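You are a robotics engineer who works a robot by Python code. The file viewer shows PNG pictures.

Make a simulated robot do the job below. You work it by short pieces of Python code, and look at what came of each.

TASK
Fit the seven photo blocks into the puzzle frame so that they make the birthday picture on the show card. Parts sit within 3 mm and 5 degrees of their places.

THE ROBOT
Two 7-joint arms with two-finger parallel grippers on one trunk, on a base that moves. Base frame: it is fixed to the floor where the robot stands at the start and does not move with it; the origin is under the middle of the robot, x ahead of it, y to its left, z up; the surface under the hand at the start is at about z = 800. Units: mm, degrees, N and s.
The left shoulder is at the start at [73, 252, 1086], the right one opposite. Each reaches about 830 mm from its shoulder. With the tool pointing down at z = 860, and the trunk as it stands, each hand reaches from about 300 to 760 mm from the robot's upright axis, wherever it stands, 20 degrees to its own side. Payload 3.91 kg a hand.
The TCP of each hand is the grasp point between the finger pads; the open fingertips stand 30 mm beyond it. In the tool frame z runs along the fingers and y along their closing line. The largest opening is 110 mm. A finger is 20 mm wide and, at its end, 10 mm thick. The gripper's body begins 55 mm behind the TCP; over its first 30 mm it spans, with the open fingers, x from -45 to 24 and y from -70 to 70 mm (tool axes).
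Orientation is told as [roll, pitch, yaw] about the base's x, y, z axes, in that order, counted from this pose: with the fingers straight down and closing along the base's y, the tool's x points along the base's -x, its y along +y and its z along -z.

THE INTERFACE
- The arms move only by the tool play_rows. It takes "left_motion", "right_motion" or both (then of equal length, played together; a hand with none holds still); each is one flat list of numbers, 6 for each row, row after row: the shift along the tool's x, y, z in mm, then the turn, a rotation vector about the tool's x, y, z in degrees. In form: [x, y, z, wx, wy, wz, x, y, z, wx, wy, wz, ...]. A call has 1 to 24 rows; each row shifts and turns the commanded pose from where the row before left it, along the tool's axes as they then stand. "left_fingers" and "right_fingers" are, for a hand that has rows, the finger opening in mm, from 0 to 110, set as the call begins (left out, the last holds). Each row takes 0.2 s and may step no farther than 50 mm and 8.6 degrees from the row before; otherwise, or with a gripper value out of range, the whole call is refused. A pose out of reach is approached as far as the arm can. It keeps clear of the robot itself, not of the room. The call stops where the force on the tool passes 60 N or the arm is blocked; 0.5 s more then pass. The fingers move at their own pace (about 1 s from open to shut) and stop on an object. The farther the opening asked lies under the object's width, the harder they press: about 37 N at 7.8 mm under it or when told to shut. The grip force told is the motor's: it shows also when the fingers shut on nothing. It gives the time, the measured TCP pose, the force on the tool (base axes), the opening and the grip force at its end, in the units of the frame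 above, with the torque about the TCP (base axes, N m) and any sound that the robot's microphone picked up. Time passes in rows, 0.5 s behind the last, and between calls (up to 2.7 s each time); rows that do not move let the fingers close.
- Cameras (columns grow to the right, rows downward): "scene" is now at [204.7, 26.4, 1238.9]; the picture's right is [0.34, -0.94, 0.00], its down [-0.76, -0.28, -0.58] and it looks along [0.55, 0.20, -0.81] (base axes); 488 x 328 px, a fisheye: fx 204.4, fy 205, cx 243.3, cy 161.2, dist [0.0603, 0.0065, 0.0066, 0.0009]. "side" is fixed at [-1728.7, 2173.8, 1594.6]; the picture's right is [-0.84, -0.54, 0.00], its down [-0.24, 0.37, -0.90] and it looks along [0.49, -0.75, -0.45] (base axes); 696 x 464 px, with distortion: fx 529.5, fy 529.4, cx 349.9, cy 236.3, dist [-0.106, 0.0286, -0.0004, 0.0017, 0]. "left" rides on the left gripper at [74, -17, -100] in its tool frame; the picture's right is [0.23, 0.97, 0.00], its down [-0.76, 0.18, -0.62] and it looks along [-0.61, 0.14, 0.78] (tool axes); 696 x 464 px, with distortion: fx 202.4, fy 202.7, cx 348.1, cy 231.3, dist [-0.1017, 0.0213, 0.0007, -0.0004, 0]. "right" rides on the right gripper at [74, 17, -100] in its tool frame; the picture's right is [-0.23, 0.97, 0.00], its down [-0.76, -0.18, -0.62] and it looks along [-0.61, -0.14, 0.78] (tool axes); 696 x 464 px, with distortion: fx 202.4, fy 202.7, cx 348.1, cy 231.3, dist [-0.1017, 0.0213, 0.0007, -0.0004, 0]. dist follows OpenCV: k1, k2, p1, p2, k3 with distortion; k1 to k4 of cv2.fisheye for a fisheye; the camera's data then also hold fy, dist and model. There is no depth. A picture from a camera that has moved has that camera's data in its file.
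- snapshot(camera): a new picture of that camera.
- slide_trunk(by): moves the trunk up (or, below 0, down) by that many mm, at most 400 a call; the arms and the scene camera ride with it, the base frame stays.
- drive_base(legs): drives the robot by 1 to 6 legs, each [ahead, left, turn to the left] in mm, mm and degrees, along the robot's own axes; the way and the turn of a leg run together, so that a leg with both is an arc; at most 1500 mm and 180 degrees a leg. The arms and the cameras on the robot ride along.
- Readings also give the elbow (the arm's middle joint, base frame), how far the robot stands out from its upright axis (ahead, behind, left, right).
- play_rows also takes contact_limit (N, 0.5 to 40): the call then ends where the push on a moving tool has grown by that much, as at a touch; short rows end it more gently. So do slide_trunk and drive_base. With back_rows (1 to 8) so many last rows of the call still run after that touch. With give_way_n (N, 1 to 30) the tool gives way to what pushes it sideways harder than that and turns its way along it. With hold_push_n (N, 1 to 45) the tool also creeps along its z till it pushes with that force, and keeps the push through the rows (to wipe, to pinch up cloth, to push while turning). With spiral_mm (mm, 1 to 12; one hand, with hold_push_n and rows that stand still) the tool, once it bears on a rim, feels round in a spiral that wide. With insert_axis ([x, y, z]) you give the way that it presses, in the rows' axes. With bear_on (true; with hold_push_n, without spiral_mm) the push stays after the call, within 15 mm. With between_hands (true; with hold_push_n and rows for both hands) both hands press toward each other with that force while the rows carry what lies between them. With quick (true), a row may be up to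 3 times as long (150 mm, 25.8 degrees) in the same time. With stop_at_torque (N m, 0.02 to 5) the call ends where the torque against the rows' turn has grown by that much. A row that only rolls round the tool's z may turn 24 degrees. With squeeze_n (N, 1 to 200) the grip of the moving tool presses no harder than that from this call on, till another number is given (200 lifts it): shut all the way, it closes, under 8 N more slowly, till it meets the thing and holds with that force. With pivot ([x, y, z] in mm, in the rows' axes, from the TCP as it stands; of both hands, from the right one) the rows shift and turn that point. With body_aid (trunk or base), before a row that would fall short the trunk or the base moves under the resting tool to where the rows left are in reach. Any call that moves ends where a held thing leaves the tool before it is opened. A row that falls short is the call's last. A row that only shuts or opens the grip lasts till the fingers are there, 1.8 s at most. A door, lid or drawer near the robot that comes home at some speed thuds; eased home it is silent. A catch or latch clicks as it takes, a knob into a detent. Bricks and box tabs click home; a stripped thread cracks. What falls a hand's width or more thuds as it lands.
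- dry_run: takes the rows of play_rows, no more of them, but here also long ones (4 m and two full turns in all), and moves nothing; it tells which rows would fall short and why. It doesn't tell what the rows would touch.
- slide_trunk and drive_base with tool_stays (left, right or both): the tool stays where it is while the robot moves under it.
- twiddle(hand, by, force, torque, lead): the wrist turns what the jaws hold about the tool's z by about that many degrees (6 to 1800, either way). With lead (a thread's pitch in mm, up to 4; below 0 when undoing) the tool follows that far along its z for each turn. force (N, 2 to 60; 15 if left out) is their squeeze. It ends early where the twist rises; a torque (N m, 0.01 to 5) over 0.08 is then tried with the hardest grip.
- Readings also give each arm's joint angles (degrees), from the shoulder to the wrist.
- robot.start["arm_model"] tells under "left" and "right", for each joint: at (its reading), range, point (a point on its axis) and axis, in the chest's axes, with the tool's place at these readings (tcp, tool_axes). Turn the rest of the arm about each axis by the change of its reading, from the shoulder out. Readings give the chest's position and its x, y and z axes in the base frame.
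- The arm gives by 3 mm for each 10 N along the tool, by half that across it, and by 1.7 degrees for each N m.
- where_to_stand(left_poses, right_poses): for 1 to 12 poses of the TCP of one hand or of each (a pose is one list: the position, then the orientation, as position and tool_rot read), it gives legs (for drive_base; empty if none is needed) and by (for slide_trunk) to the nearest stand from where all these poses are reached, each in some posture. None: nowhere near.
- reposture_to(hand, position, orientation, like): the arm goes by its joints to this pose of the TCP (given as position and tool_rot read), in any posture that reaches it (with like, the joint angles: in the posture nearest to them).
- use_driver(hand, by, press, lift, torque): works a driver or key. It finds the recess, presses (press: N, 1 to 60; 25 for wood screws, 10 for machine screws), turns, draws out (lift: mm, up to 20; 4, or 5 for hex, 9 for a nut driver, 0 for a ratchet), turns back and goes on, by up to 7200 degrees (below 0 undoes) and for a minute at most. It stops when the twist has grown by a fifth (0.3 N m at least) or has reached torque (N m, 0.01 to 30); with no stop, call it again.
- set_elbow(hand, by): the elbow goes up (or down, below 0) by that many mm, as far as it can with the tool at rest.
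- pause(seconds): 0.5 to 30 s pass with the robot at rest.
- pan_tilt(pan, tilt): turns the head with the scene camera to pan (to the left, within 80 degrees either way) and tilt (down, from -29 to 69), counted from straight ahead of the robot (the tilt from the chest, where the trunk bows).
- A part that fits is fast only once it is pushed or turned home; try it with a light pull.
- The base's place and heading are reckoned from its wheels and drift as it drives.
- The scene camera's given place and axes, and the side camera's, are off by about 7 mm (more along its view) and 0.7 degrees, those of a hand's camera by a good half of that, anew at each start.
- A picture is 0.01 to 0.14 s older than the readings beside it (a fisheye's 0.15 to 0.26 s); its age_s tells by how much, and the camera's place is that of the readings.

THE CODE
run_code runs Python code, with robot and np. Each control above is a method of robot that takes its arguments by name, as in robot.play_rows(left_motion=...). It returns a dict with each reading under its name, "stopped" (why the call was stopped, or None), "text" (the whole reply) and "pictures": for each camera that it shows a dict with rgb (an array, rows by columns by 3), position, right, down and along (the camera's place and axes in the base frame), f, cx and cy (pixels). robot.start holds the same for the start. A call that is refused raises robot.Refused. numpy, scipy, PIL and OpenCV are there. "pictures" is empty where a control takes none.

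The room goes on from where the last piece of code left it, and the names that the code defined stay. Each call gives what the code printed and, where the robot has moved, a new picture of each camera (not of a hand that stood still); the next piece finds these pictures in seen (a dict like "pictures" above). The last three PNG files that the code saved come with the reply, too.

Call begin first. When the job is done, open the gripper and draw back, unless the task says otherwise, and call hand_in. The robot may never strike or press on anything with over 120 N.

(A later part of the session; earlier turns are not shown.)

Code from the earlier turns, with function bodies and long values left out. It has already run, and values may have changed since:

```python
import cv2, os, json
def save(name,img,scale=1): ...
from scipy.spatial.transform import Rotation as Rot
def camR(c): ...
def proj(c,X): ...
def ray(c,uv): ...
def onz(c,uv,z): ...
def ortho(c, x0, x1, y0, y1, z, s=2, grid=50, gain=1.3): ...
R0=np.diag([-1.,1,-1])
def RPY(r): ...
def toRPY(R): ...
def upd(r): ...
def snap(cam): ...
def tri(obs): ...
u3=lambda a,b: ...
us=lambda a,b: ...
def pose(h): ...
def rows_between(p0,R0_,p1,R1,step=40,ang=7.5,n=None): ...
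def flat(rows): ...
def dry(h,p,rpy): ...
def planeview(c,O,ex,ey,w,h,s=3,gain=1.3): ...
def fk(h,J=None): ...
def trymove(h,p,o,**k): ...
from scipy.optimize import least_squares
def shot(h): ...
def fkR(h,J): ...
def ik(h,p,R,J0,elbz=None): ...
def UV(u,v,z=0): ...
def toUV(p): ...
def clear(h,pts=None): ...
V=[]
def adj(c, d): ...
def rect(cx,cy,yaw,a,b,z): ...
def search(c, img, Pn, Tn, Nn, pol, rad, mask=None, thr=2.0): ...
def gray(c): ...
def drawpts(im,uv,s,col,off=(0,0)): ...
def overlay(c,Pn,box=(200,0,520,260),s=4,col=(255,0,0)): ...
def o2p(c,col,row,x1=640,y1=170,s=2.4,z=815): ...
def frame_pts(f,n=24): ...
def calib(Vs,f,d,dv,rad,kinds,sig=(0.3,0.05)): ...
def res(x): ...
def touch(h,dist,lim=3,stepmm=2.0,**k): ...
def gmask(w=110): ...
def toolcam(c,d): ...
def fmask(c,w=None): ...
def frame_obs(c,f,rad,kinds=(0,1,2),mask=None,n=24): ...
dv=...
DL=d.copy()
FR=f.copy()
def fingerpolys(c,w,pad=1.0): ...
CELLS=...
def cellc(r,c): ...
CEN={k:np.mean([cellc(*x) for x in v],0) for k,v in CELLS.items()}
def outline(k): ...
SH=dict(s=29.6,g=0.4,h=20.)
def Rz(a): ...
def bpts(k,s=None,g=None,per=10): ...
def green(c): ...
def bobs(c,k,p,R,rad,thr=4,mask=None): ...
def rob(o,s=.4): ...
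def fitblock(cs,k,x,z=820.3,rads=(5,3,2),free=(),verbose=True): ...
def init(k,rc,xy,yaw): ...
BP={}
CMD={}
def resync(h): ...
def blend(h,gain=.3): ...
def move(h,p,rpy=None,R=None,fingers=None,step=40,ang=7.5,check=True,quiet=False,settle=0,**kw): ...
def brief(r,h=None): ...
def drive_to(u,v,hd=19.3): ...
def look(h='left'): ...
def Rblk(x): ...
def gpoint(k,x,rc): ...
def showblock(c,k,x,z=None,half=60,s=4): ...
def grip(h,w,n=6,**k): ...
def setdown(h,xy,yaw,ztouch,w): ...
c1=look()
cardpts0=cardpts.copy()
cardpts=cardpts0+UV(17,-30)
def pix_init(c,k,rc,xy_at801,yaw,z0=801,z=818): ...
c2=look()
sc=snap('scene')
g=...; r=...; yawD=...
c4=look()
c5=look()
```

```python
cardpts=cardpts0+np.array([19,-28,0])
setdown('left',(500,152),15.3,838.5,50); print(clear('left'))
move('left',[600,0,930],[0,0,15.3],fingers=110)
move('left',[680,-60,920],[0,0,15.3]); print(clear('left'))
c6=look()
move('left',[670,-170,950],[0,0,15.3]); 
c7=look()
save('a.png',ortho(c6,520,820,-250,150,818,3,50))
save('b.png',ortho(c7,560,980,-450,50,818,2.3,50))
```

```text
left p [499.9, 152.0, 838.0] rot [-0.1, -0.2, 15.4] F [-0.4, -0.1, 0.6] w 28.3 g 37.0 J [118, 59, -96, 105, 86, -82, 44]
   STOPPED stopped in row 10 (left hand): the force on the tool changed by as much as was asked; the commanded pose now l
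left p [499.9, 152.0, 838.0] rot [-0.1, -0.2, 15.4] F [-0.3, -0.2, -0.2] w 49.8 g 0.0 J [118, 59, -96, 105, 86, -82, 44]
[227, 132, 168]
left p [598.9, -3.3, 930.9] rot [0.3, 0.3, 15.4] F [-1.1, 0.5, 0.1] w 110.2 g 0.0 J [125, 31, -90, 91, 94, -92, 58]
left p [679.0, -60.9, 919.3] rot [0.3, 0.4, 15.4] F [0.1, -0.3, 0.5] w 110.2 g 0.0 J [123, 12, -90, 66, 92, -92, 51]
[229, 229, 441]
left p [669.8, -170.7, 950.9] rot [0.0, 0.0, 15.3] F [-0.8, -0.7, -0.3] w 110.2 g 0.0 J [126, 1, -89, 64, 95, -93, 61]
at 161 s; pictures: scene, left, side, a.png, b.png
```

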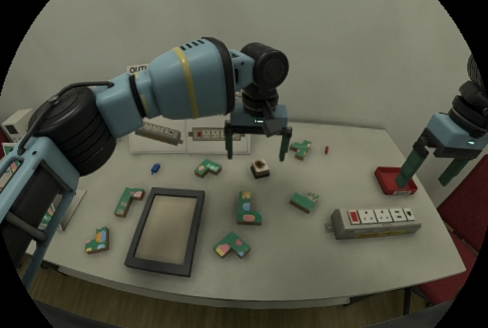

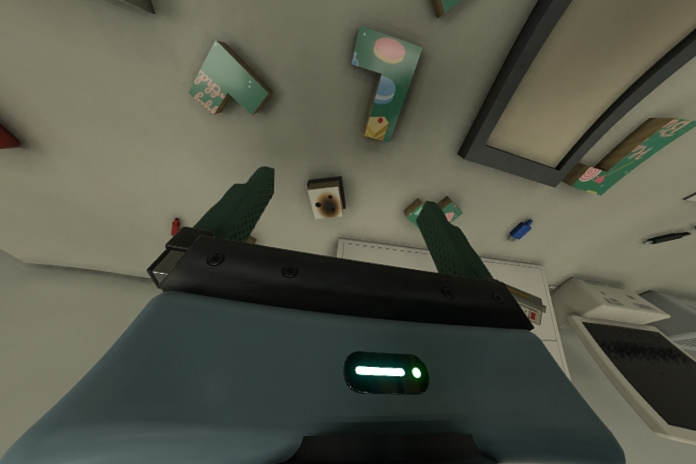

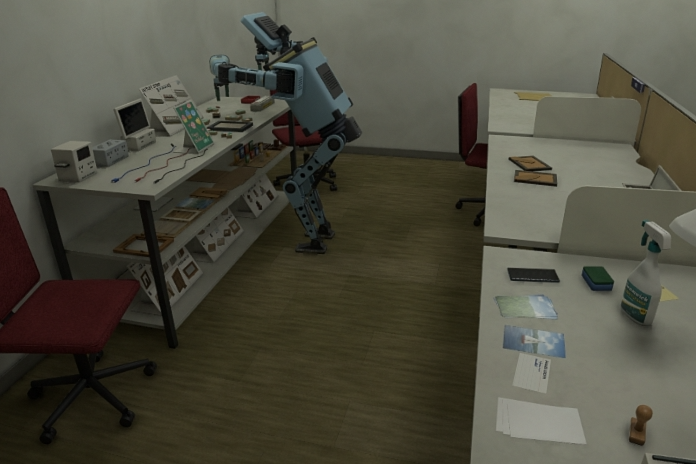

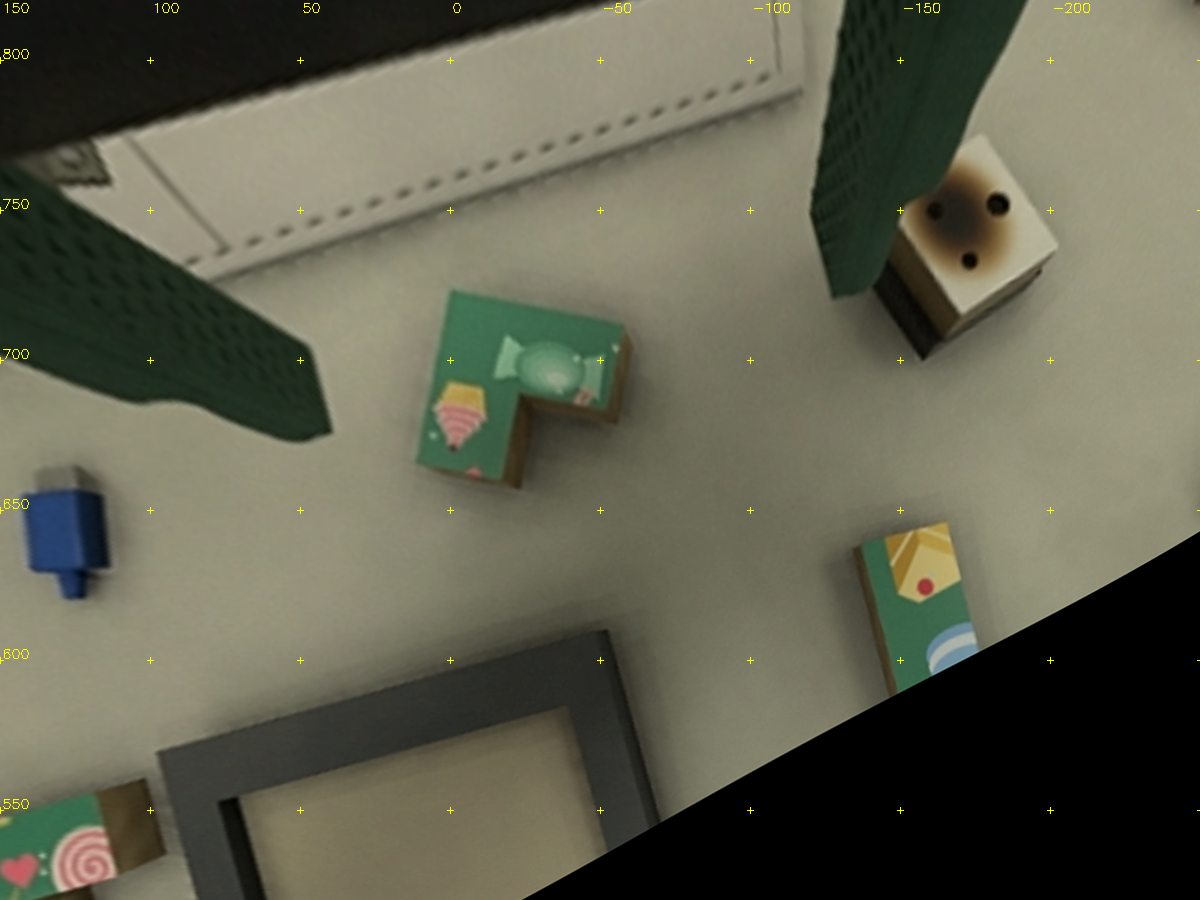

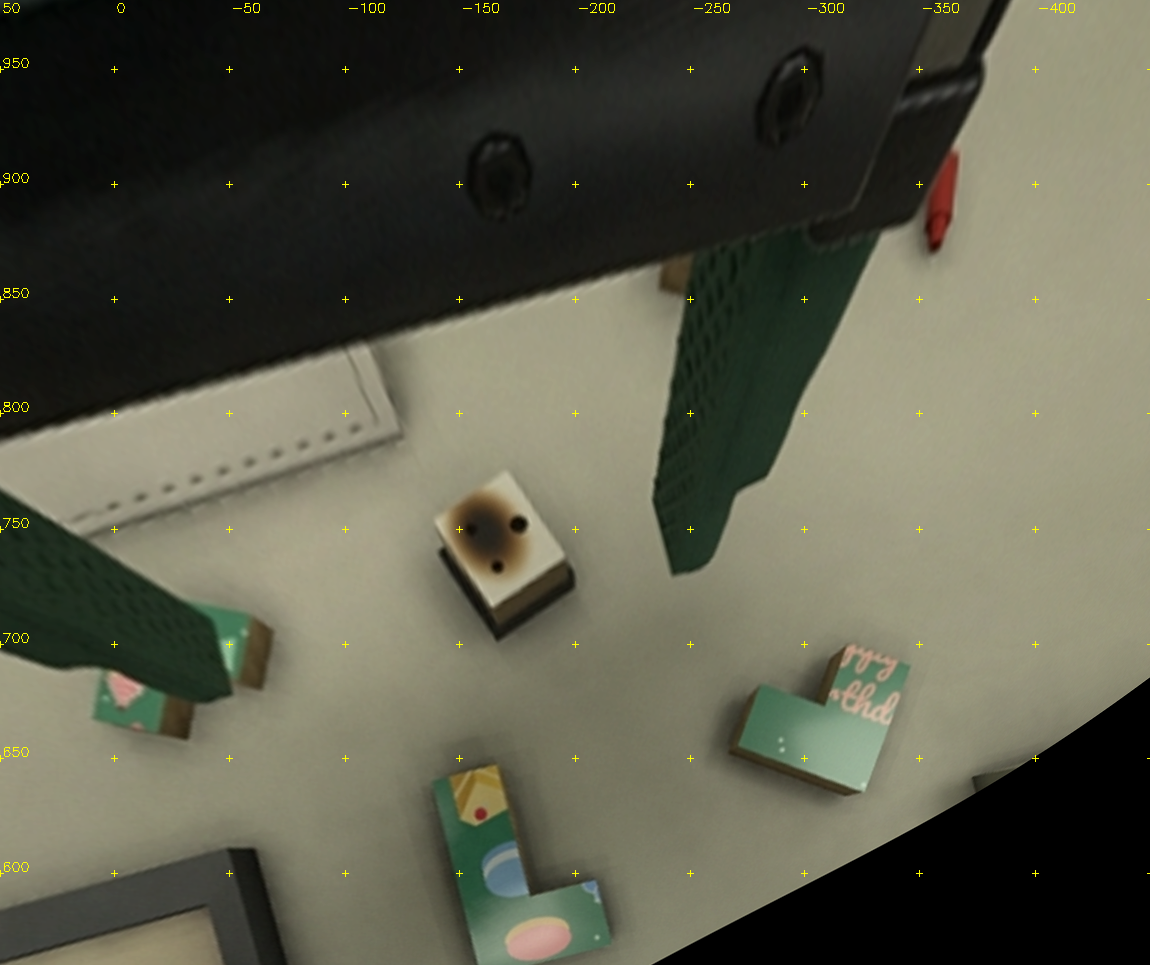

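```python
SH.update(s=30.,g=0.35)
xB=np.array([605.85,-142.19,196.35]);xC=np.array([371.59,163.46,-48.65])
bv={'B':(0,1,3,4,7,8),'C':(0,1,4,7,8)}
X=np.r_[FR,DL,xB,xC,817.4,0.35,dv.ravel()]
def unpack(x): return x[:9],x[9:15],{'B':x[15:18],'C':x[18:21]},x[21],x[22],x[23:].reshape(-1,6)
for it in range(2):
    ff,dd,bb,zt,gg,dvv=unpack(X); cs=[adj(c,dd+dvv[i]) for i,c in enumerate(V)]
    fo=[frame_obs(c,ff,2,(0,2)) for c in cs]
    bo={(k,i):bobs(cs[i],k,np.r_[bb[k][:2],zt],Rz(bb[k][2]),2) for k in bv for i in bv[k]}
    def res(x):
        ff,dd,bb,zt,gg,dvv=unpack(x); cs=[adj(c,dd+dvv[i]) for i,c in enumerate(V)]; Pn=frame_pts(ff)[0]; o=[]
        for c,(m,nn,ok) in zip(cs,fo): o.append(((proj(c,Pn[ok])-m[ok])*nn[ok]).sum(1))
        for (k,i),(m,nn,ok) in bo.items():
            Pw=bpts(k,30.,gg)[0]@Rz(bb[k][2]).T+np.r_[bb[k][:2],zt]; o.append(((proj(cs[i],Pw[ok])-m[ok])*nn[ok]).sum(1))
        return np.r_[rob(np.concatenate(o)),(dvv/np.r_[[.7]*3,[.1]*3]).ravel()*.3,dd/np.r_[[4]*3,[.5]*3]*.3]
    s=least_squares(res,X);X=s.x
    ff,dd,bb,zt,gg,dvv=unpack(X);print(ff.round(2),dd.round(2),zt.round(2),gg.round(2),np.median(np.abs(s.fun)).round(3))
print(dvv.round(2))
# in-hand views: height of the held block's top in the tool frame, with old and new mount
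def fithand(c,k,x,d,free=(3,),rads=(4,2,2),verbose=True):
    # world-like frame: the tool frame turned by R0, TCP at the origin
    tc=toolcam(c,d); tc['position']=R0@tc['position']
    for a in('right','down','along'): tc[a]=R0@tc[a]
    return fitblock([tc],k,x,x[3],rads,free,verbose),tc
q=(CEN['D']-cellc(3.02,0))*30
for dd_ in(DL,dd): fithand(c5,'D',np.r_[q,0,-21],dd_,free=(3,5))
print(robot.where_to_stand(right_poses=[[880,-270,838,0,0,15],[880,-270,900,0,0,15]]))
```

```text
[488.37  19.12  17.53  90.4   60.22  22.08 818.93 811.66  16.1 ] [-2.61  3.16  0.18  0.33 -0.   -0.51] 817.3 0.28 0.068
[488.37  19.13  17.53  90.43  60.24  22.09 818.89 811.61  16.1 ] [-2.62  3.15  0.15  0.33 -0.   -0.52] 817.23 0.27 0.069
[[-0.21  0.18 -0.49  0.03 -0.02 -0.  ]
 [ 0.89  0.3  -0.34 -0.02 -0.08  0.01]
 [-0.02  0.2   0.09  0.06  0.01 -0.04]
 [-0.47 -0.64  0.65 -0.07  0.07 -0.04]
 [-0.59  0.17 -1.46  0.03 -0.04  0.09]
 [-0.28 -0.61  0.37  0.02 -0.03  0.01]
 [ 0.04  0.05  0.93 -0.01  0.12 -0.05]
 [ 0.37  0.74 -0.15  0.01 -0.01  0.  ]
 [ 0.2  -0.29  0.41 -0.04 -0.01  0.  ]]
D [  9.73  -6.7   -0.13 -25.76  30.     0.16   0.     0.  ] n 39 med 0.13
D [  9.06  -7.    -0.2  -23.56  30.     0.16   0.     0.  ] n 39 med 0.12
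{'stopped': None, 'text': 'legs: [[0.0, 0.0, 60.0]]\nby: 0.0', 'legs': [[0.0, 0.0, 60.0]], 'by': 0.0, 'pictures': {}}
at 161 s; pictures: scene, side
```

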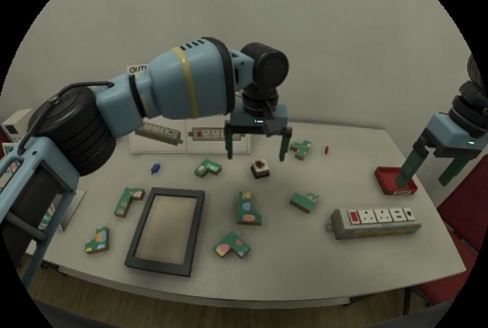

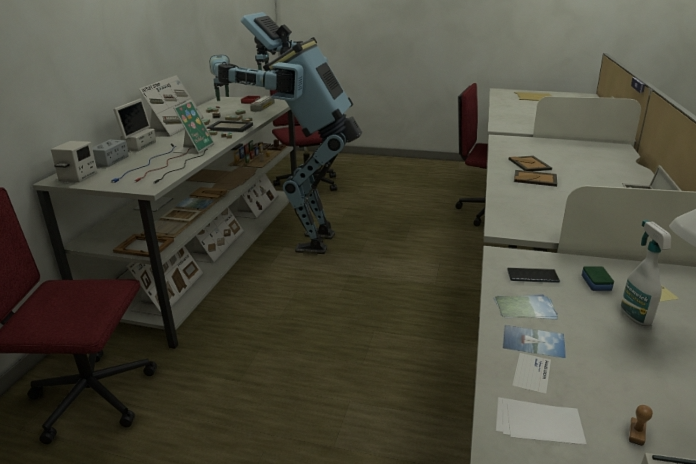

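```python
FR,DL,_,_,_,_=unpack(X); FR=FR.copy(); DL=DL.copy(); SH.update(s=30.,g=0.27,h=17.6)
ZF=FR[7]; ZT=817.5
FR[:3]=[484,-4,15.3]
PLACED={}   # k -> (du,dv,dyaw) in the frame
def camtool(c):
    # tool pose that belongs to the (adjusted) camera c
    tc=toolcam(c,DL); R=camR(c).T@camR(tc); return np.array(c['position'])-R@tc['position'],R
def blockmask(m,c,k,p,R,pad=2.0,h=18.):
    for rc in CELLS[k]:
        q=(cellc(*rc)-CEN[k])*30
        Xs=np.array([[q[0]+a*(15+pad),q[1]+b*(15+pad),z] for a in(-1,1) for b in(-1,1) for z in(0,-h)])@R.T+p
        uv=proj(c,Xs)
        if (uv>-900).all(): cv2.fillPoly(m,[cv2.convexHull(uv.round().astype(np.int32))],0)
    return m
def home(k,f,off=(0,0,0)):
    R=Rz(f[2]); return np.r_[f[:2],f[7]+SH['h']]+R@np.r_[CEN[k]*30+np.array(off[:2]),0],Rz(f[2]+off[2])
def locframe(c,f,held=None,rads=(4,2,2),verbose=True,extra=()):
    # corrects the camera (6 dof, with priors on its tilt and height) so that the frame stays at f
    x=np.zeros(6); p0=np.array(c['position']); Rc=camR(c); piv=np.r_[f[:2],f[7]]
    def cam(x):
        o=dict(c); dR=Rot.from_rotvec(np.radians(x[3:])).as_matrix(); o['position']=p0+x[:3]; o['right'],o['down'],o['along']=Rc@dR.T; return o
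    Pn,Tn,Nn,K=frame_pts(f,40)
    for rad in rads:
        cc=cam(x); m=fmask(c)
        for k,off in PLACED.items(): blockmask(m,cc,k,*home(k,f,off))
        if held is not None:
            tp,tR=camtool(cc); blockmask(m,cc,held[0],tp+tR@held[1],tR@held[2])
        mm,nn,ok=frame_obs(cc,f,rad,(0,2),m,40)
        def res(x): return np.r_[rob(((proj(cam(x),Pn[ok])-mm[ok])*nn[ok]).sum(1),max(.3,rad/5)),x/np.array([30,30,.8,.1,.1,5])*.35]
        s=least_squares(res,x); x=s.x
    n=ok.sum(); cov=np.linalg.inv(s.jac.T@s.jac)*.35**2
    if verbose: print('frame fix',x.round(2),'n',n,'sides',[int(ok[i*40:(i+1)*40].sum()) for i in(0,1,2,3,8,9,10,11)],'med',np.median(np.abs(s.fun[:n])).round(2),'sd',np.sqrt(np.diag(cov))[[0,1,2,5]].round(2))
    return cam(x),x
def refit_frame(c,f,rads=(8,4,2,2),held=None):
    cc,x=locframe(c,f,held,rads); f=f.copy()
    q=np.r_[f[:2],0]-np.r_[cc['position'][:2],0]; f[:2]=(Rz(-x[5])@q)[:2]+c['position'][:2]; f[2]-=x[5]; return f
move('left',[520,-20,930],[0,0,15.3],fingers=76)
c=look(); FR=refit_frame(c,FR); print(FR.round(2))
BP['A']=fitblock([c],'A',init('A',(0,0),(524,-156),-27),ZT,(5,3,2))
g=gpoint('A',BP['A'],(.12,.5))
move('left',[g[0],g[1],880],[0,0,BP['A'][2]],settle=1)
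c2=look(); BP['A']=fitblock([c2],'A',BP['A'],ZT,(3,2,2))
save('a.png',np.hstack([showblock(c,'A',BP['A']),showblock(c2,'A',BP['A'])]))
```

```text
left p [519.4, -22.1, 929.3] rot [0.0, 0.0, 15.3] F [1.1, 0.1, -0.4] w 75.8 g 0.1 J [124, 39, -89, 112, 94, -92, 70]
frame fix [ 1.14  1.31 -0.08 -0.01 -0.09  0.04] n 248 sides [33, 4, 27, 37, 35, 35, 40, 37] med 0.04 sd [0.27 0.32 0.13 0.03]
[482.89  -5.33  15.26  90.43  60.24  22.09 818.89 811.61  16.1 ]
A [ 491.65 -169.65  -26.82  817.5    30.      0.27    0.      0.  ] n 61 med 0.09
left p [493.5, -176.7, 875.8] rot [0.0, -0.1, -27.1] F [0.5, -0.1, 0.7] w 75.8 g 0.0 J [120, 17, -92, 113, 88, -88, 51]
A [ 492.89 -169.64  -26.87  817.5    30.      0.27    0.      0.  ] n 63 med 0.19
at 165 s; pictures: scene, left, side, a.png
```

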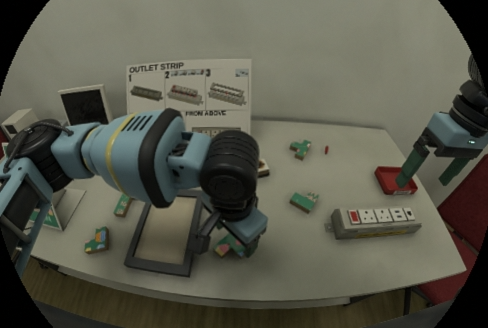

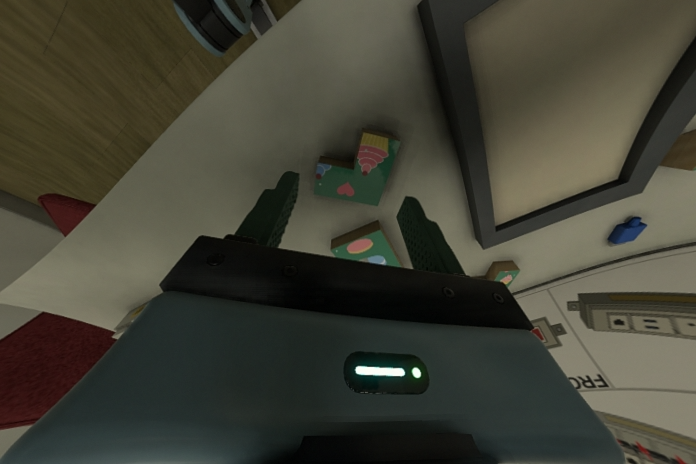

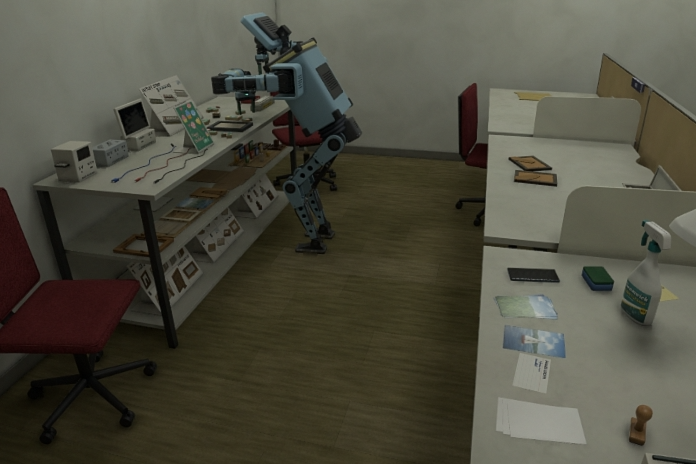

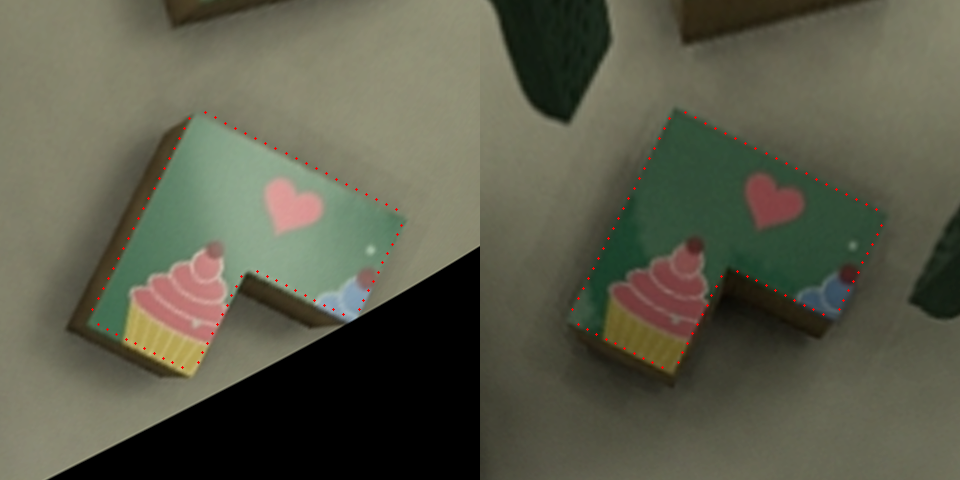

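```python
print('cmd',CMD['left'][0].round(1),'target',g.round(1))
print('camtool',camtool(c2)[0].round(1),toRPY(camtool(c2)[1]).round(2))
cc,x=locframe(c2,FR); print('by frame',camtool(cc)[0].round(1))
fitblock([c2],'A',BP['A'],ZT,(3,2,2),free=(3,)); fitblock([cc],'A',BP['A'],ZT,(3,2,2),free=(3,))
r=upd(robot.pause(seconds=1)); brief(r,'left'); c3=look(); print(camtool(c3)[0].round(1)); cc,x=locframe(c3,FR); print('by frame',camtool(cc)[0].round(1))
# small steps: how well are they followed?
def rel(h,dw=(0,0,0),dyaw=0,n=1,still=1,quiet=True,**kw):
    p,R=CMD[h]; p1=p+np.array(dw,float); R1=Rz(dyaw)@R
    rows=rows_between(p,R,p1,R1,n=n)+[[0]*6]*still
    r=upd(robot.play_rows(**{h+'_motion':flat(rows)},**kw))
    if r['stopped']: resync(h)
    else: CMD[h]=(p1,R1)
    if not quiet or r['stopped']: brief(r,h)
    return r
last=camtool(cc)[0]
for dw in[(0,0,0),(1,0,0),(0,1,0),(-1,0,0),(0,-1,0),(0,0,-5),(0,.4,0),(0,-.4,0),(0,0,-10)]:
    r=rel('left',dw); c3=look(); cc,x=locframe(c3,FR,verbose=False); p=camtool(cc)[0]
    print(dw,'true step',(p-last).round(2),'pos',p.round(1),'yaw',toRPY(camtool(cc)[1]).round(2),'camread',camtool(c3)[0].round(1),'read',r['left_position']); last=p
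```

```text
cmd [ 494.6 -176.9  878.7] target [ 495.1 -177.   817.5]
camtool [ 493.9 -176.4  876.5] [  0.03  -0.16 -27.12]
frame fix [-0.2   1.57 -1.44 -0.13  0.06 -0.23] n 108 sides [6, 0, 0, 40, 22, 0, 0, 40] med 0.05 sd [0.71 0.75 0.53 0.1 ]
by frame [ 493.5 -175.3  875. ]
A [ 492.01 -169.6   -26.69  819.16   30.      0.27    0.      0.  ] n 63 med 0.08
A [ 491.6  -168.69  -26.88  817.67   30.      0.27    0.      0.  ] n 63 med 0.09
left p [493.7, -176.8, 875.9] rot [0.0, -0.3, -27.0] F [0.1, -0.6, -0.2] w 75.8 g 0.0 J [120, 17, -92, 113, 88, -88, 51]
[ 494.1 -176.4  876.7]
frame fix [-0.32  1.41 -1.43 -0.13  0.06 -0.24] n 108 sides [6, 0, 0, 40, 22, 0, 0, 40] med 0.04 sd [0.71 0.75 0.53 0.1 ]
by frame [ 493.6 -175.5  875.2]
(0, 0, 0) true step [ 0.01  0.05 -0.02] pos [ 493.6 -175.4  875.2] yaw [ -0.13  -0.17 -27.24] camread [ 494.1 -176.4  876.7] read [493.7, -176.7, 875.9]
(1, 0, 0) true step [1.33 0.53 1.76] pos [ 494.9 -174.9  877. ] yaw [ -0.1   -0.17 -27.21] camread [ 495.8 -175.9  878.1] read [494.6, -175.0, 877.1]
(0, 1, 0) true step [-0.44  1.21  0.15] pos [ 494.5 -173.7  877.1] yaw [ -0.13  -0.23 -27.23] camread [ 494.3 -174.3  878.6] read [495.2, -175.0, 879.3]
(-1, 0, 0) true step [-0.04  0.01  0.01] pos [ 494.4 -173.7  877.1] yaw [ -0.14  -0.22 -27.24] camread [ 494.3 -174.3  878.6] read [495.2, -175.0, 879.3]
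(0, -1, 0) true step [ 0.02 -1.14  0.43] pos [ 494.5 -174.8  877.6] yaw [ -0.08  -0.11 -27.18] camread [ 494.6 -175.7  878.6] read [493.1, -175.1, 878.5]
(0, 0, -5) true step [-0.49 -0.59 -4.81] pos [ 494.  -175.4  872.8] yaw [ -0.14  -0.09 -27.2 ] camread [ 493.9 -175.9  873.8] read [494.4, -176.5, 873.8]
(0, 0.4, 0) true step [ 0.02 -0.1  -0.05] pos [ 494.  -175.5  872.7] yaw [ -0.13  -0.1  -27.2 ] camread [ 493.9 -176.   873.8] read [494.4, -176.6, 873.8]
(0, -0.4, 0) true step [-0.02  0.03  0.01] pos [ 494.  -175.5  872.7] yaw [ -0.14  -0.1  -27.2 ] camread [ 493.9 -176.   873.8] read [494.3, -176.6, 873.8]
(0, 0, -10) true step [ 0.66  0.24 -9.04] pos [ 494.6 -175.2  863.7] yaw [ -0.2   -0.09 -27.23] camread [ 494.  -175.6  864.8] read [494.9, -175.7, 863.9]
at 170 s; pictures: scene, left, side
```

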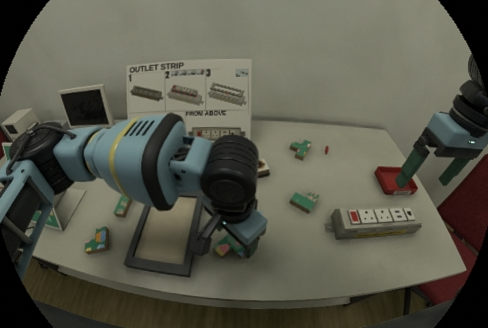

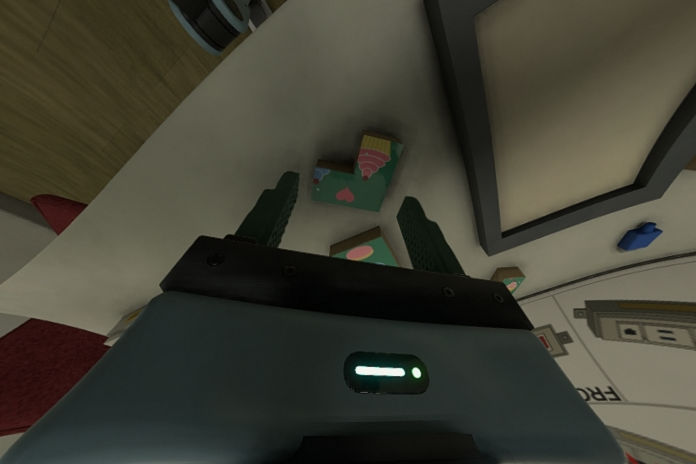

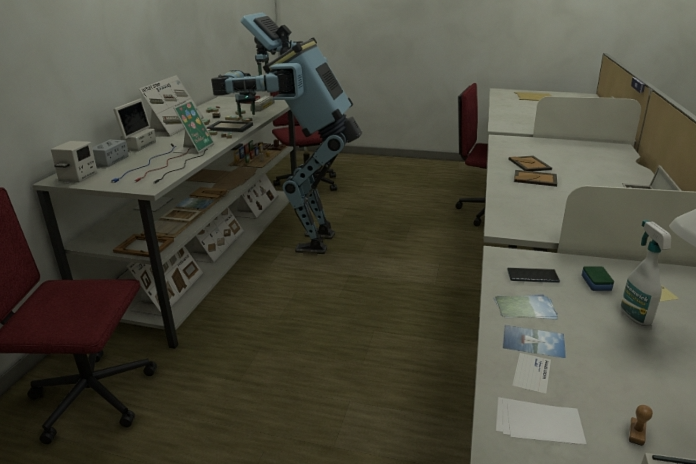

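```python
def servo_pick(k,rc,above,yawoff=0,tol=.8,its=3,lim=None):
    # above: height of the fingertips over the block's top
    for it in range(its+1):
        c=look(); x=fitblock([c],k,BP[k],BP[k][3],(4,2,2),free=(3,),verbose=False); BP[k]=x
        tp,tR=camtool(c); g=gpoint(k,x,rc)+[0,0,30+above]; dw=g-tp; o=toRPY(tR); dy=(x[2]+yawoff-o[2]+180)%360-180
        print(' ',k,x[:4].round(2),'err',dw.round(2),round(dy,2),'tilt',o[:2].round(2))
        if (np.abs(dw).max()<tol and abs(dy)<.5) or it==its: break
        if abs(x[3]-817.6)>4: raise RuntimeError('odd height')
        p,R=CMD['left']; CMD['left']=(p,R)
        n=max(1,int(np.ceil(np.linalg.norm(dw)/4)))
        Rfix=RPY([0,0,o[2]+dy])@tR.T   # also level the tool
        rows=rows_between(p,R,p+dw,Rfix@R,n=n)+[[0]*6]
        r=upd(robot.play_rows(left_motion=flat(rows),**({'contact_limit':4} if n>1 else {})))
        if r['stopped']: brief(r,'left'); resync('left'); raise RuntimeError('touch')
        CMD['left']=(p+dw,Rfix@R)
    return c,x
def inhand(c,k,x,free=(3,6,7)):
    x2,tc=fithand(c,k,x,DL,free=free,rads=(3,2,2))
    return x2,tc
c,x=servo_pick('A',(.12,.5),-7.8)
tp,tR=camtool(c); Rh=R0@tR.T; xh0=np.r_[(Rh@(x[[0,1,3]]-tp))[:2],x[2]-toRPY(tR)[2],(Rh@(x[[0,1,3]]-tp))[2]]; print('before closing',xh0.round(2))
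grip('left',0)
c=look(); xh,tc=inhand(c,'A',xh0,(3,))
rel('left',(0,0,45),n=5)
c=look(); xh,tc=inhand(c,'A',xh0,(3,)); xh2,tc=inhand(c,'A',xh0)
save('a.png',showblock(tc,'A',xh,half=50,s=8))
```

```text
A [ 491.06 -169.1   -26.58  818.83] err [  0.56  -0.83 -23.76] 0.38 tilt [-0.09 -0.09]
  A [ 491.73 -169.58  -26.74  817.84] err [-0.32 -0.67  0.83] -0.28 tilt [0.06 0.01]
  A [ 491.82 -169.99  -26.72  817.57] err [ 0.85 -0.22 -0.4 ] 0.23 tilt [-0.01 -0.14]
  A [ 492.75 -168.89  -26.85  818.37] err [-0.59  0.3   0.65] 0.11 tilt [ 0.02 -0.09]
before closing [ -7.11   4.98   0.11 -21.54]
left p [495.2, -176.0, 839.1] rot [-0.1, -0.1, -26.5] F [-0.2, 0.1, 0.0] w 58.1 g 36.8 J [117, 17, -96, 112, 84, -85, 51]
A [ -6.95   4.91  -0.21 -21.73  30.     0.27   0.     0.  ] n 40 med 0.07
A [ -6.85   4.91  -0.15 -21.96  30.     0.27   0.     0.  ] n 36 med 0.1
A [ -6.86   4.9   -0.18 -21.95  30.     0.27  -0.06   0.01] n 36 med 0.1
at 176 s; pictures: scene, left, side, a.png
```

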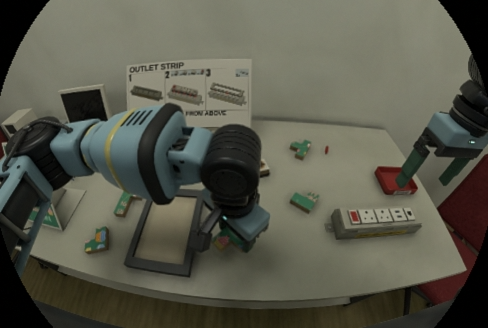

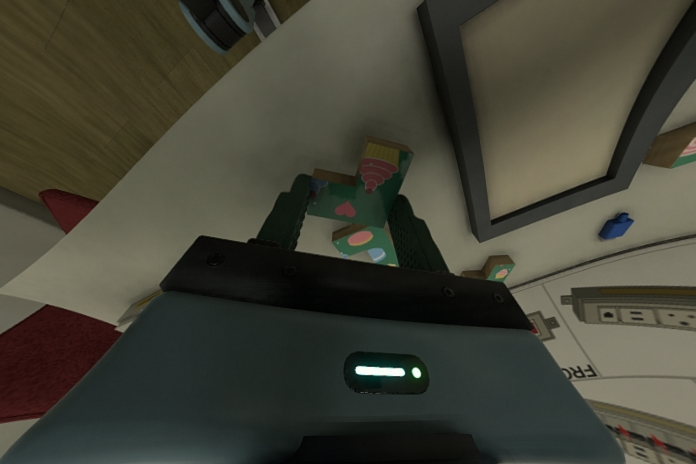

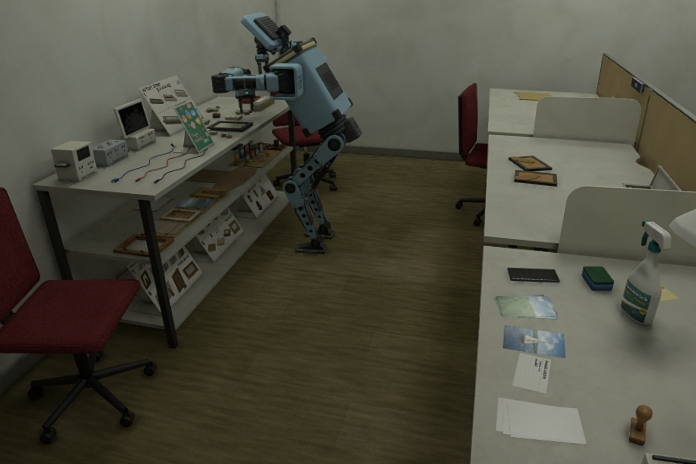

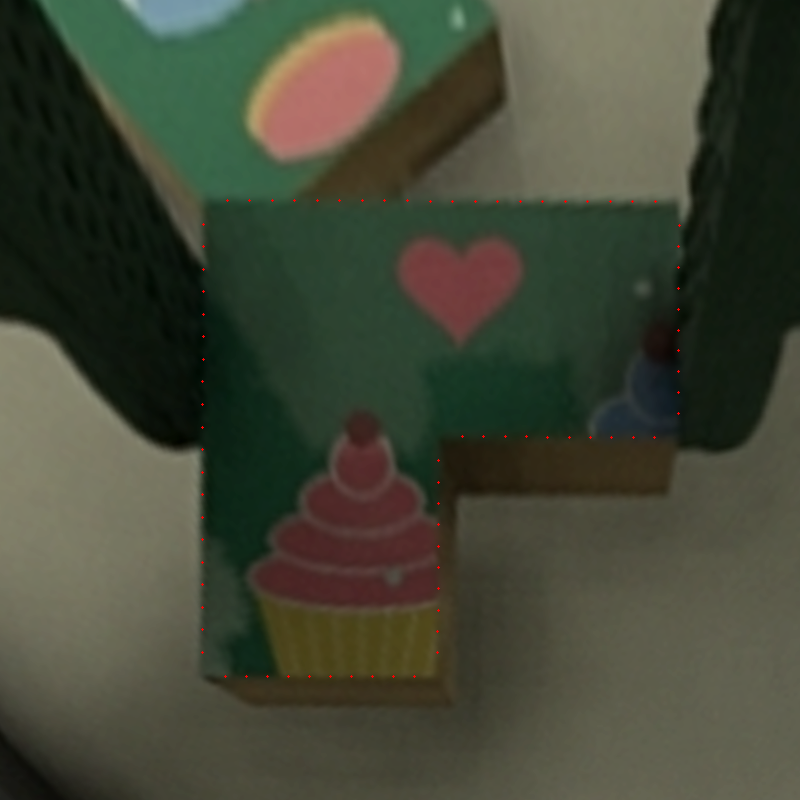

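```python
HELD=None
def sethand(k,xh):
    global HELD
    HELD=(k,R0@xh[[0,1,3]],R0@Rblk(xh),xh.copy())
def measure(verbose=False,rads=(5,2,2)):
    c=look(); cc,x=locframe(c,FR,HELD,rads,verbose)
    tp,tR=camtool(cc); k=HELD[0]; p=tp+tR@HELD[1]; R=tR@HELD[2]; pb=p-R[:,2]*SH['h']
    hp,hR=home(k,FR); d=Rz(FR[2]).T@(pb-hp); e=Rot.from_matrix(Rz(FR[2]).T@R).as_euler('xyz',degrees=True)
    return dict(c=cc,x=x,uv=d[:2],zb=pb[2]-FR[7],yaw=e[2],tilt=e[:2],R=R,p=p)
def show(m): print('  uv',m['uv'].round(2),'zb',m['zb'].round(2),'yaw',m['yaw'].round(2),'tilt',m['tilt'].round(2),'fix',m['x'].round(2))
def step_to(m,off,zb,yaw=0,lim=None,stepmm=2.,axes=(1,1,1),turn=True):
    dw=Rz(FR[2])@(np.r_[np.array(off)-m['uv'],zb-m['zb']]*np.array(axes)); p,R=CMD['left']
    Rfix=Rz(FR[2]+yaw)@m['R'].T if turn else np.eye(3)
    arm=R@(HELD[1]+HELD[2]@np.array([0,0,-SH['h']])); p1=p+dw-(Rfix@arm-arm)
    n=max(1,int(np.ceil(np.linalg.norm(dw)/stepmm))); n=min(n,23)
    r=upd(robot.play_rows(left_motion=flat(rows_between(p,R,p1,Rfix@R,n=n)+[[0]*6]),**({'contact_limit':lim} if lim else {})))
    if r['stopped']: brief(r,'left'); resync('left')
    else: CMD['left']=(p1,Rfix@R)
    return r
def servo(off,zb,tol=(.45,.3,.8),its=6,lim=None,yaw=0,ytol=.25):
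    for it in range(its+1):
        m=measure(); show(m)
        e=np.r_[np.array(off)-m['uv'],zb-m['zb']]
        if ((np.abs(e)<tol).all() and abs(m['yaw']-yaw)<ytol) or it==its: break
        r=step_to(m,off,zb,yaw,lim,2. if lim else 5.)
        if r['stopped']: m=measure(); show(m); m['stopped']=True; break
    return m
def goto_over(off,zb):
    k=HELD[0]; hp,hR=home(k,FR,(off[0],off[1],0)); R=hR@HELD[2].T; R=RPY([0,0,toRPY(R)[2]])
    return move('left',hp+[0,0,zb]-R@HELD[1],R=R,step=25,settle=1)
def frameview(c,z=None,s=5,ext=(115,85),gain=1.6,grid=True,u0=0,v0=0):
    z=FR[7]+SH['h'] if z is None else z; R=Rz(FR[2])
    O=np.r_[FR[:2],z]+R@np.array([ext[0]+u0,ext[1]+v0,0]); im=planeview(c,O,-R[:,1],-R[:,0],2*ext[1],2*ext[0],s,gain).copy()
    if grid:
        for r in range(7):
            for cc in range(5): cv2.drawMarker(im,(int((ext[1]+v0-(2-cc)*30)*s),int((ext[0]+u0-(3-r)*30)*s)),(255,0,0),cv2.MARKER_CROSS,9,1)
    return im
sethand('A',xh)
goto_over((-2.5,-2.5),28)
m=measure(True); show(m)
m=servo((-2.5,-2.5),12,tol=(.8,.8,1))
save('a.png',overlay(m['c'],frame_pts(FR)[0],box=(120,0,520,270),s=3))
```

```text
left p [541.9, 41.8, 879.9] rot [0.3, 0.1, 15.4] F [0.1, 0.3, -0.1] w 58.1 g 37.1 J [120, 43, -92, 105, 89, -88, 59]
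frame fix [ 2.5  -0.29 -0.73 -0.02 -0.    0.09] n 107 sides [18, 0, 24, 8, 21, 0, 26, 10] med 0.06 sd [0.36 0.32 0.09 0.05]
  uv [-1.36 -0.71] zb 28.54 yaw 0.09 tilt [0.31 0.06] fix [ 2.5  -0.29 -0.73 -0.02 -0.    0.09]
  uv [-1.34 -0.72] zb 28.51 yaw 0.08 tilt [0.31 0.07] fix [ 2.53 -0.28 -0.75 -0.02  0.01  0.09]
  uv [-2.66 -2.56] zb 11.76 yaw 0.03 tilt [-0.18  0.03] fix [ 1.3   0.15 -1.17  0.12  0.03 -0.04]
at 180 s; pictures: scene, left, side, a.png
```

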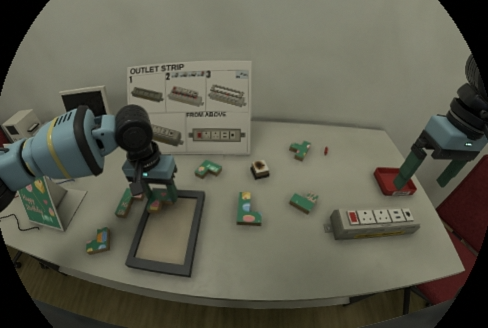

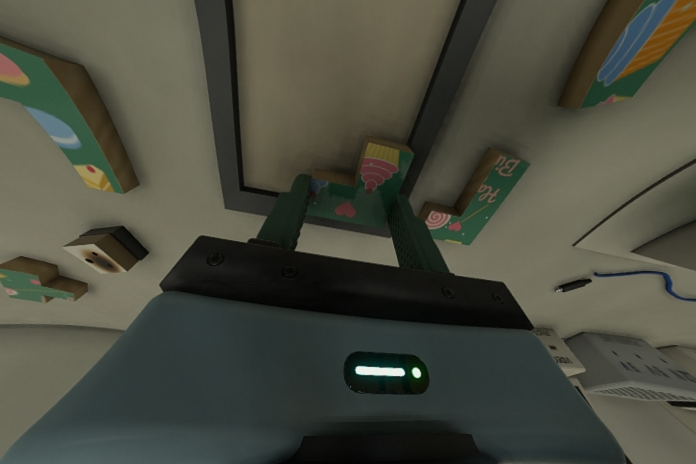

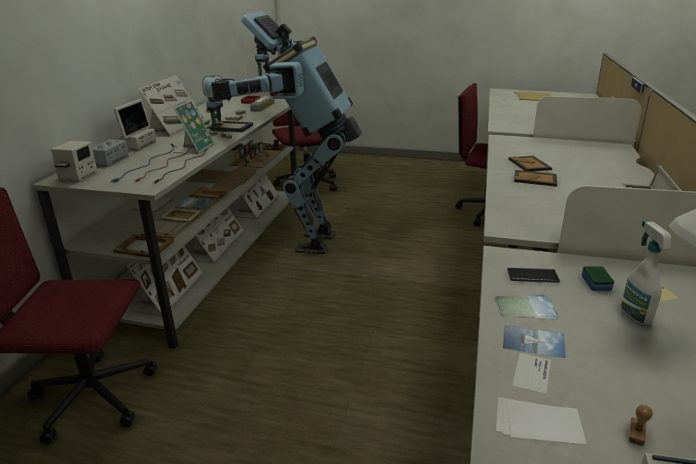

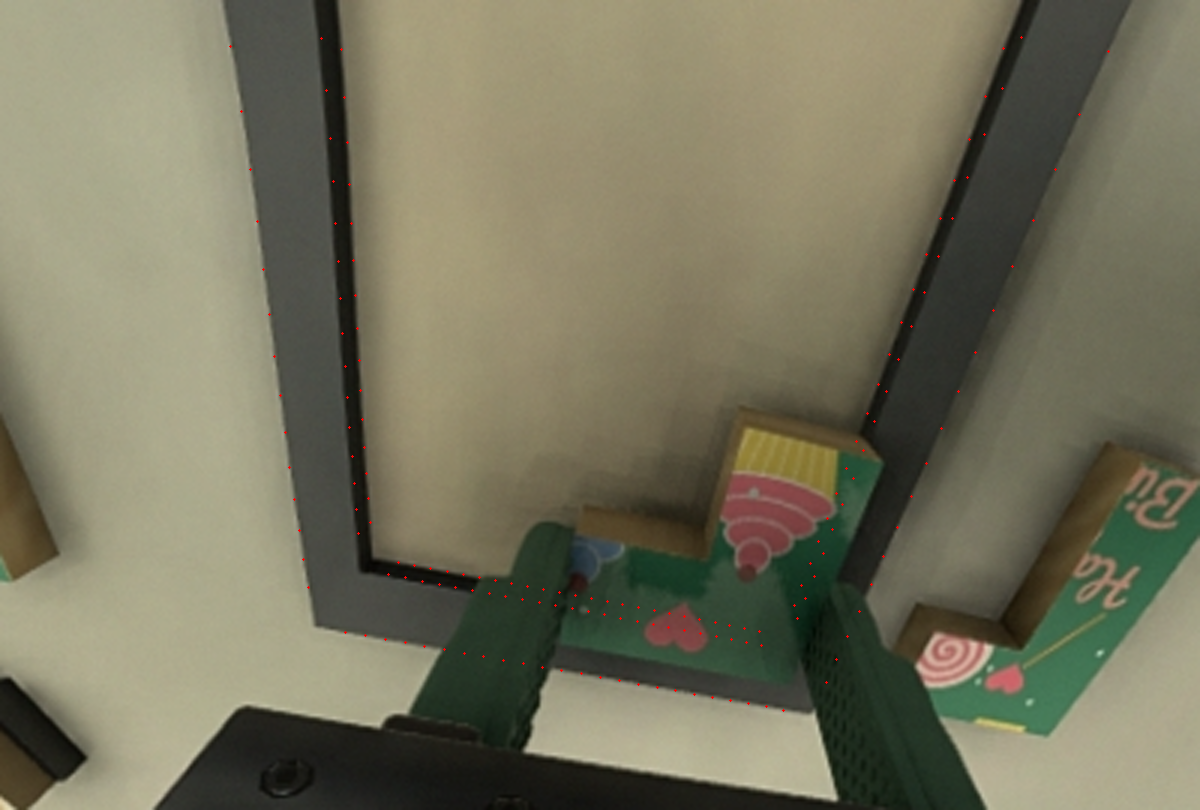

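```python
m=servo((-2.5,-2.5),1.3,tol=(1,1,.7),lim=2.5,its=2)
def force(n=1.0):
    r=upd(robot.pause(seconds=n)); F=np.array(r['left_wrist_force']); return (Rz(FR[2]).T@F).round(1),(Rz(FR[2]).T@np.array(r['left_moment'])).round(3)
print(force())
r=step_to(m,(-2.5,2.0),1.3,lim=2.2,stepmm=.5); m=measure(); show(m); print(force())
r=step_to(m,(2.2,0.4),1.3,lim=2.2,stepmm=.5); m=measure(); show(m); print(force())
xh2,tc=inhand(m['c'],'A',xh,(3,))
```

```text
uv [-2.64 -2.56] zb 11.75 yaw 0.02 tilt [-0.18  0.03] fix [ 1.32  0.16 -1.18  0.12  0.03 -0.04]
  uv [-2.76 -4.14] zb 1.94 yaw 0.02 tilt [-0.16  0.05] fix [ 0.6  -0.23 -1.46  0.1   0.05  0.05]
  uv [-1.71 -1.8 ] zb 0.84 yaw 0.07 tilt [-0.13  0.07] fix [ 0.17 -0.3  -0.65  0.06  0.    0.04]
(array([-0.7, -0.6,  0. ]), array([ 0.051, -0.004, -0.01 ]))
left p [540.5, 43.0, 852.8] rot [-0.2, 0.1, 15.5] F [0.7, 0.0, -0.2] w 58.1 g 36.6 J [116, 44, -93, 104, 86, -85, 58]
   STOPPED stopped in row 8 (left hand): the force on the tool changed by as much as was asked; the commanded pose now li
  uv [-2.54  0.89] zb 0.57 yaw 0.15 tilt [-0.08  0.02] fix [ 1.15 -0.65  0.9   0.08  0.04  0.03]
(array([-1.1, -1. , -0.6]), array([-0.065,  0.028,  0.04 ]))
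left p [542.7, 44.2, 854.7] rot [0.3, 0.0, 15.1] F [-1.1, 0.5, -0.3] w 58.1 g 36.3 J [117, 43, -93, 104, 86, -86, 58]
   STOPPED stopped in row 11 (left hand): the force on the tool changed by as much as was asked; the commanded pose now l
  uv [0.92 0.58] zb 2.32 yaw -0.31 tilt [0.42 0.04] fix [ 1.2   0.47 -1.43  0.1   0.05  0.05]
(array([-0.3, -0.4, -0.1]), array([0.012, 0.007, 0.   ]))
A [ -7.12   4.87  -0.19 -21.23  30.     0.27   0.     0.  ] n 44 med 0.08
at 190 s; pictures: scene, left, side
```

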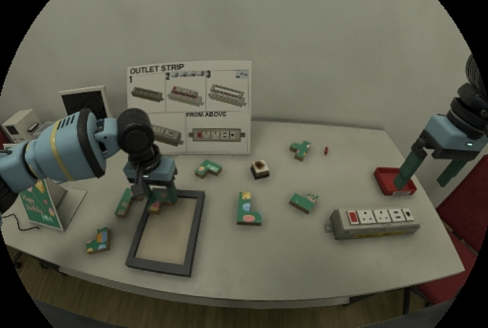

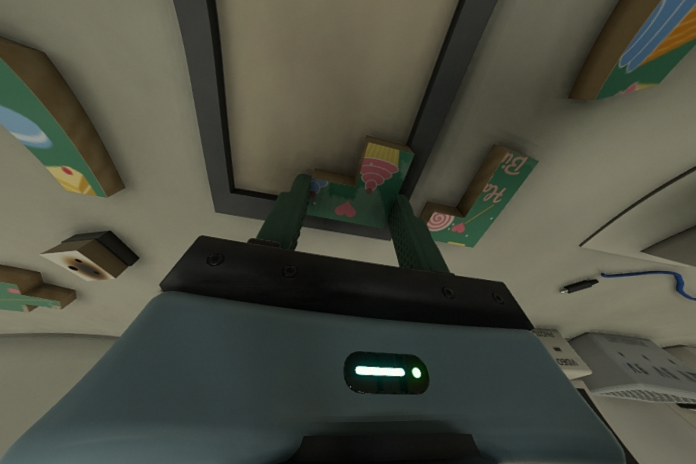

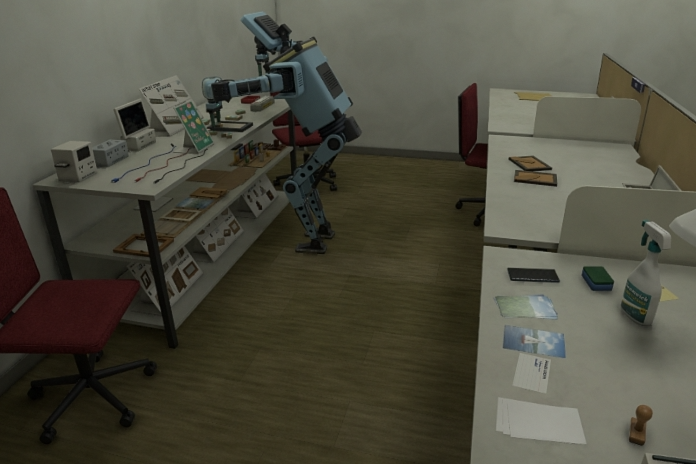

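```python
r=step_to(m,(0.7,0.6),-1.5,lim=2.5,stepmm=.5); m=measure(); show(m); print(force())
grip('left',66,3)
rel('left',(0,0,30),n=4)
PLACED['A']=(m['uv'][0],m['uv'][1],m['yaw']); HELD=None
def placed_fit(k,cs,free=(3,)):
    hp,hR=home(k,FR,PLACED[k]); x=fitblock(cs,k,np.r_[hp[:2],FR[2]+PLACED[k][2]],hp[2],(3,2,2),free=free,verbose=False)
    d=Rz(FR[2]).T@(x[[0,1,3]]-home(k,FR)[0]); print('  placed',k,'uv',d[:2].round(2),'top-floor',(x[3]-FR[7]).round(2),'yaw',(x[2]-FR[2]).round(2)); return (d[0],d[1],x[2]-FR[2])
def inspect(u=40,v=0,z=905,pitch=10,w=110):
    p=np.r_[FR[:2],0]+Rz(FR[2])@np.array([u,v,z]); move('left',p,[0,pitch,FR[2]],fingers=w,quiet=True,settle=1)
    c=look(); cc,x=locframe(c,FR,None,(5,2,2)); return cc
cc=inspect(60,0,900,10); PLACED['A']=placed_fit('A',[cc])
save('a.png',frameview(cc,s=4))
```

```text
left p [542.7, 44.2, 854.2] rot [0.3, 0.0, 15.1] F [-0.5, 0.0, 0.4] w 58.1 g 37.2 J [116, 43, -93, 104, 86, -86, 58]
   STOPPED stopped in row 3 (left hand): the force on the tool changed by as much as was asked; the commanded pose now li
  uv [0.92 0.55] zb 1.86 yaw -0.35 tilt [0.41 0.03] fix [ 1.16  0.4  -1.39  0.1   0.06  0.04]
(array([-2.2, -0.2,  0.1]), array([-0.019,  0.119,  0.1  ]))
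left p [545.5, 43.6, 853.2] rot [0.2, 0.3, 15.2] F [-1.1, -0.2, -0.6] w 66.2 g 0.1 J [116, 43, -93, 103, 86, -86, 58]
frame fix [ 0.84  0.54  0.17 -0.    0.01 -0.01] n 195 sides [40, 0, 23, 40, 27, 9, 37, 19] med 0.07 sd [0.33 0.32 0.09 0.03]
  placed A uv [0.58 0.22] top-floor 19.01 yaw 0.07
at 195 s; pictures: scene, left, side, a.png
```

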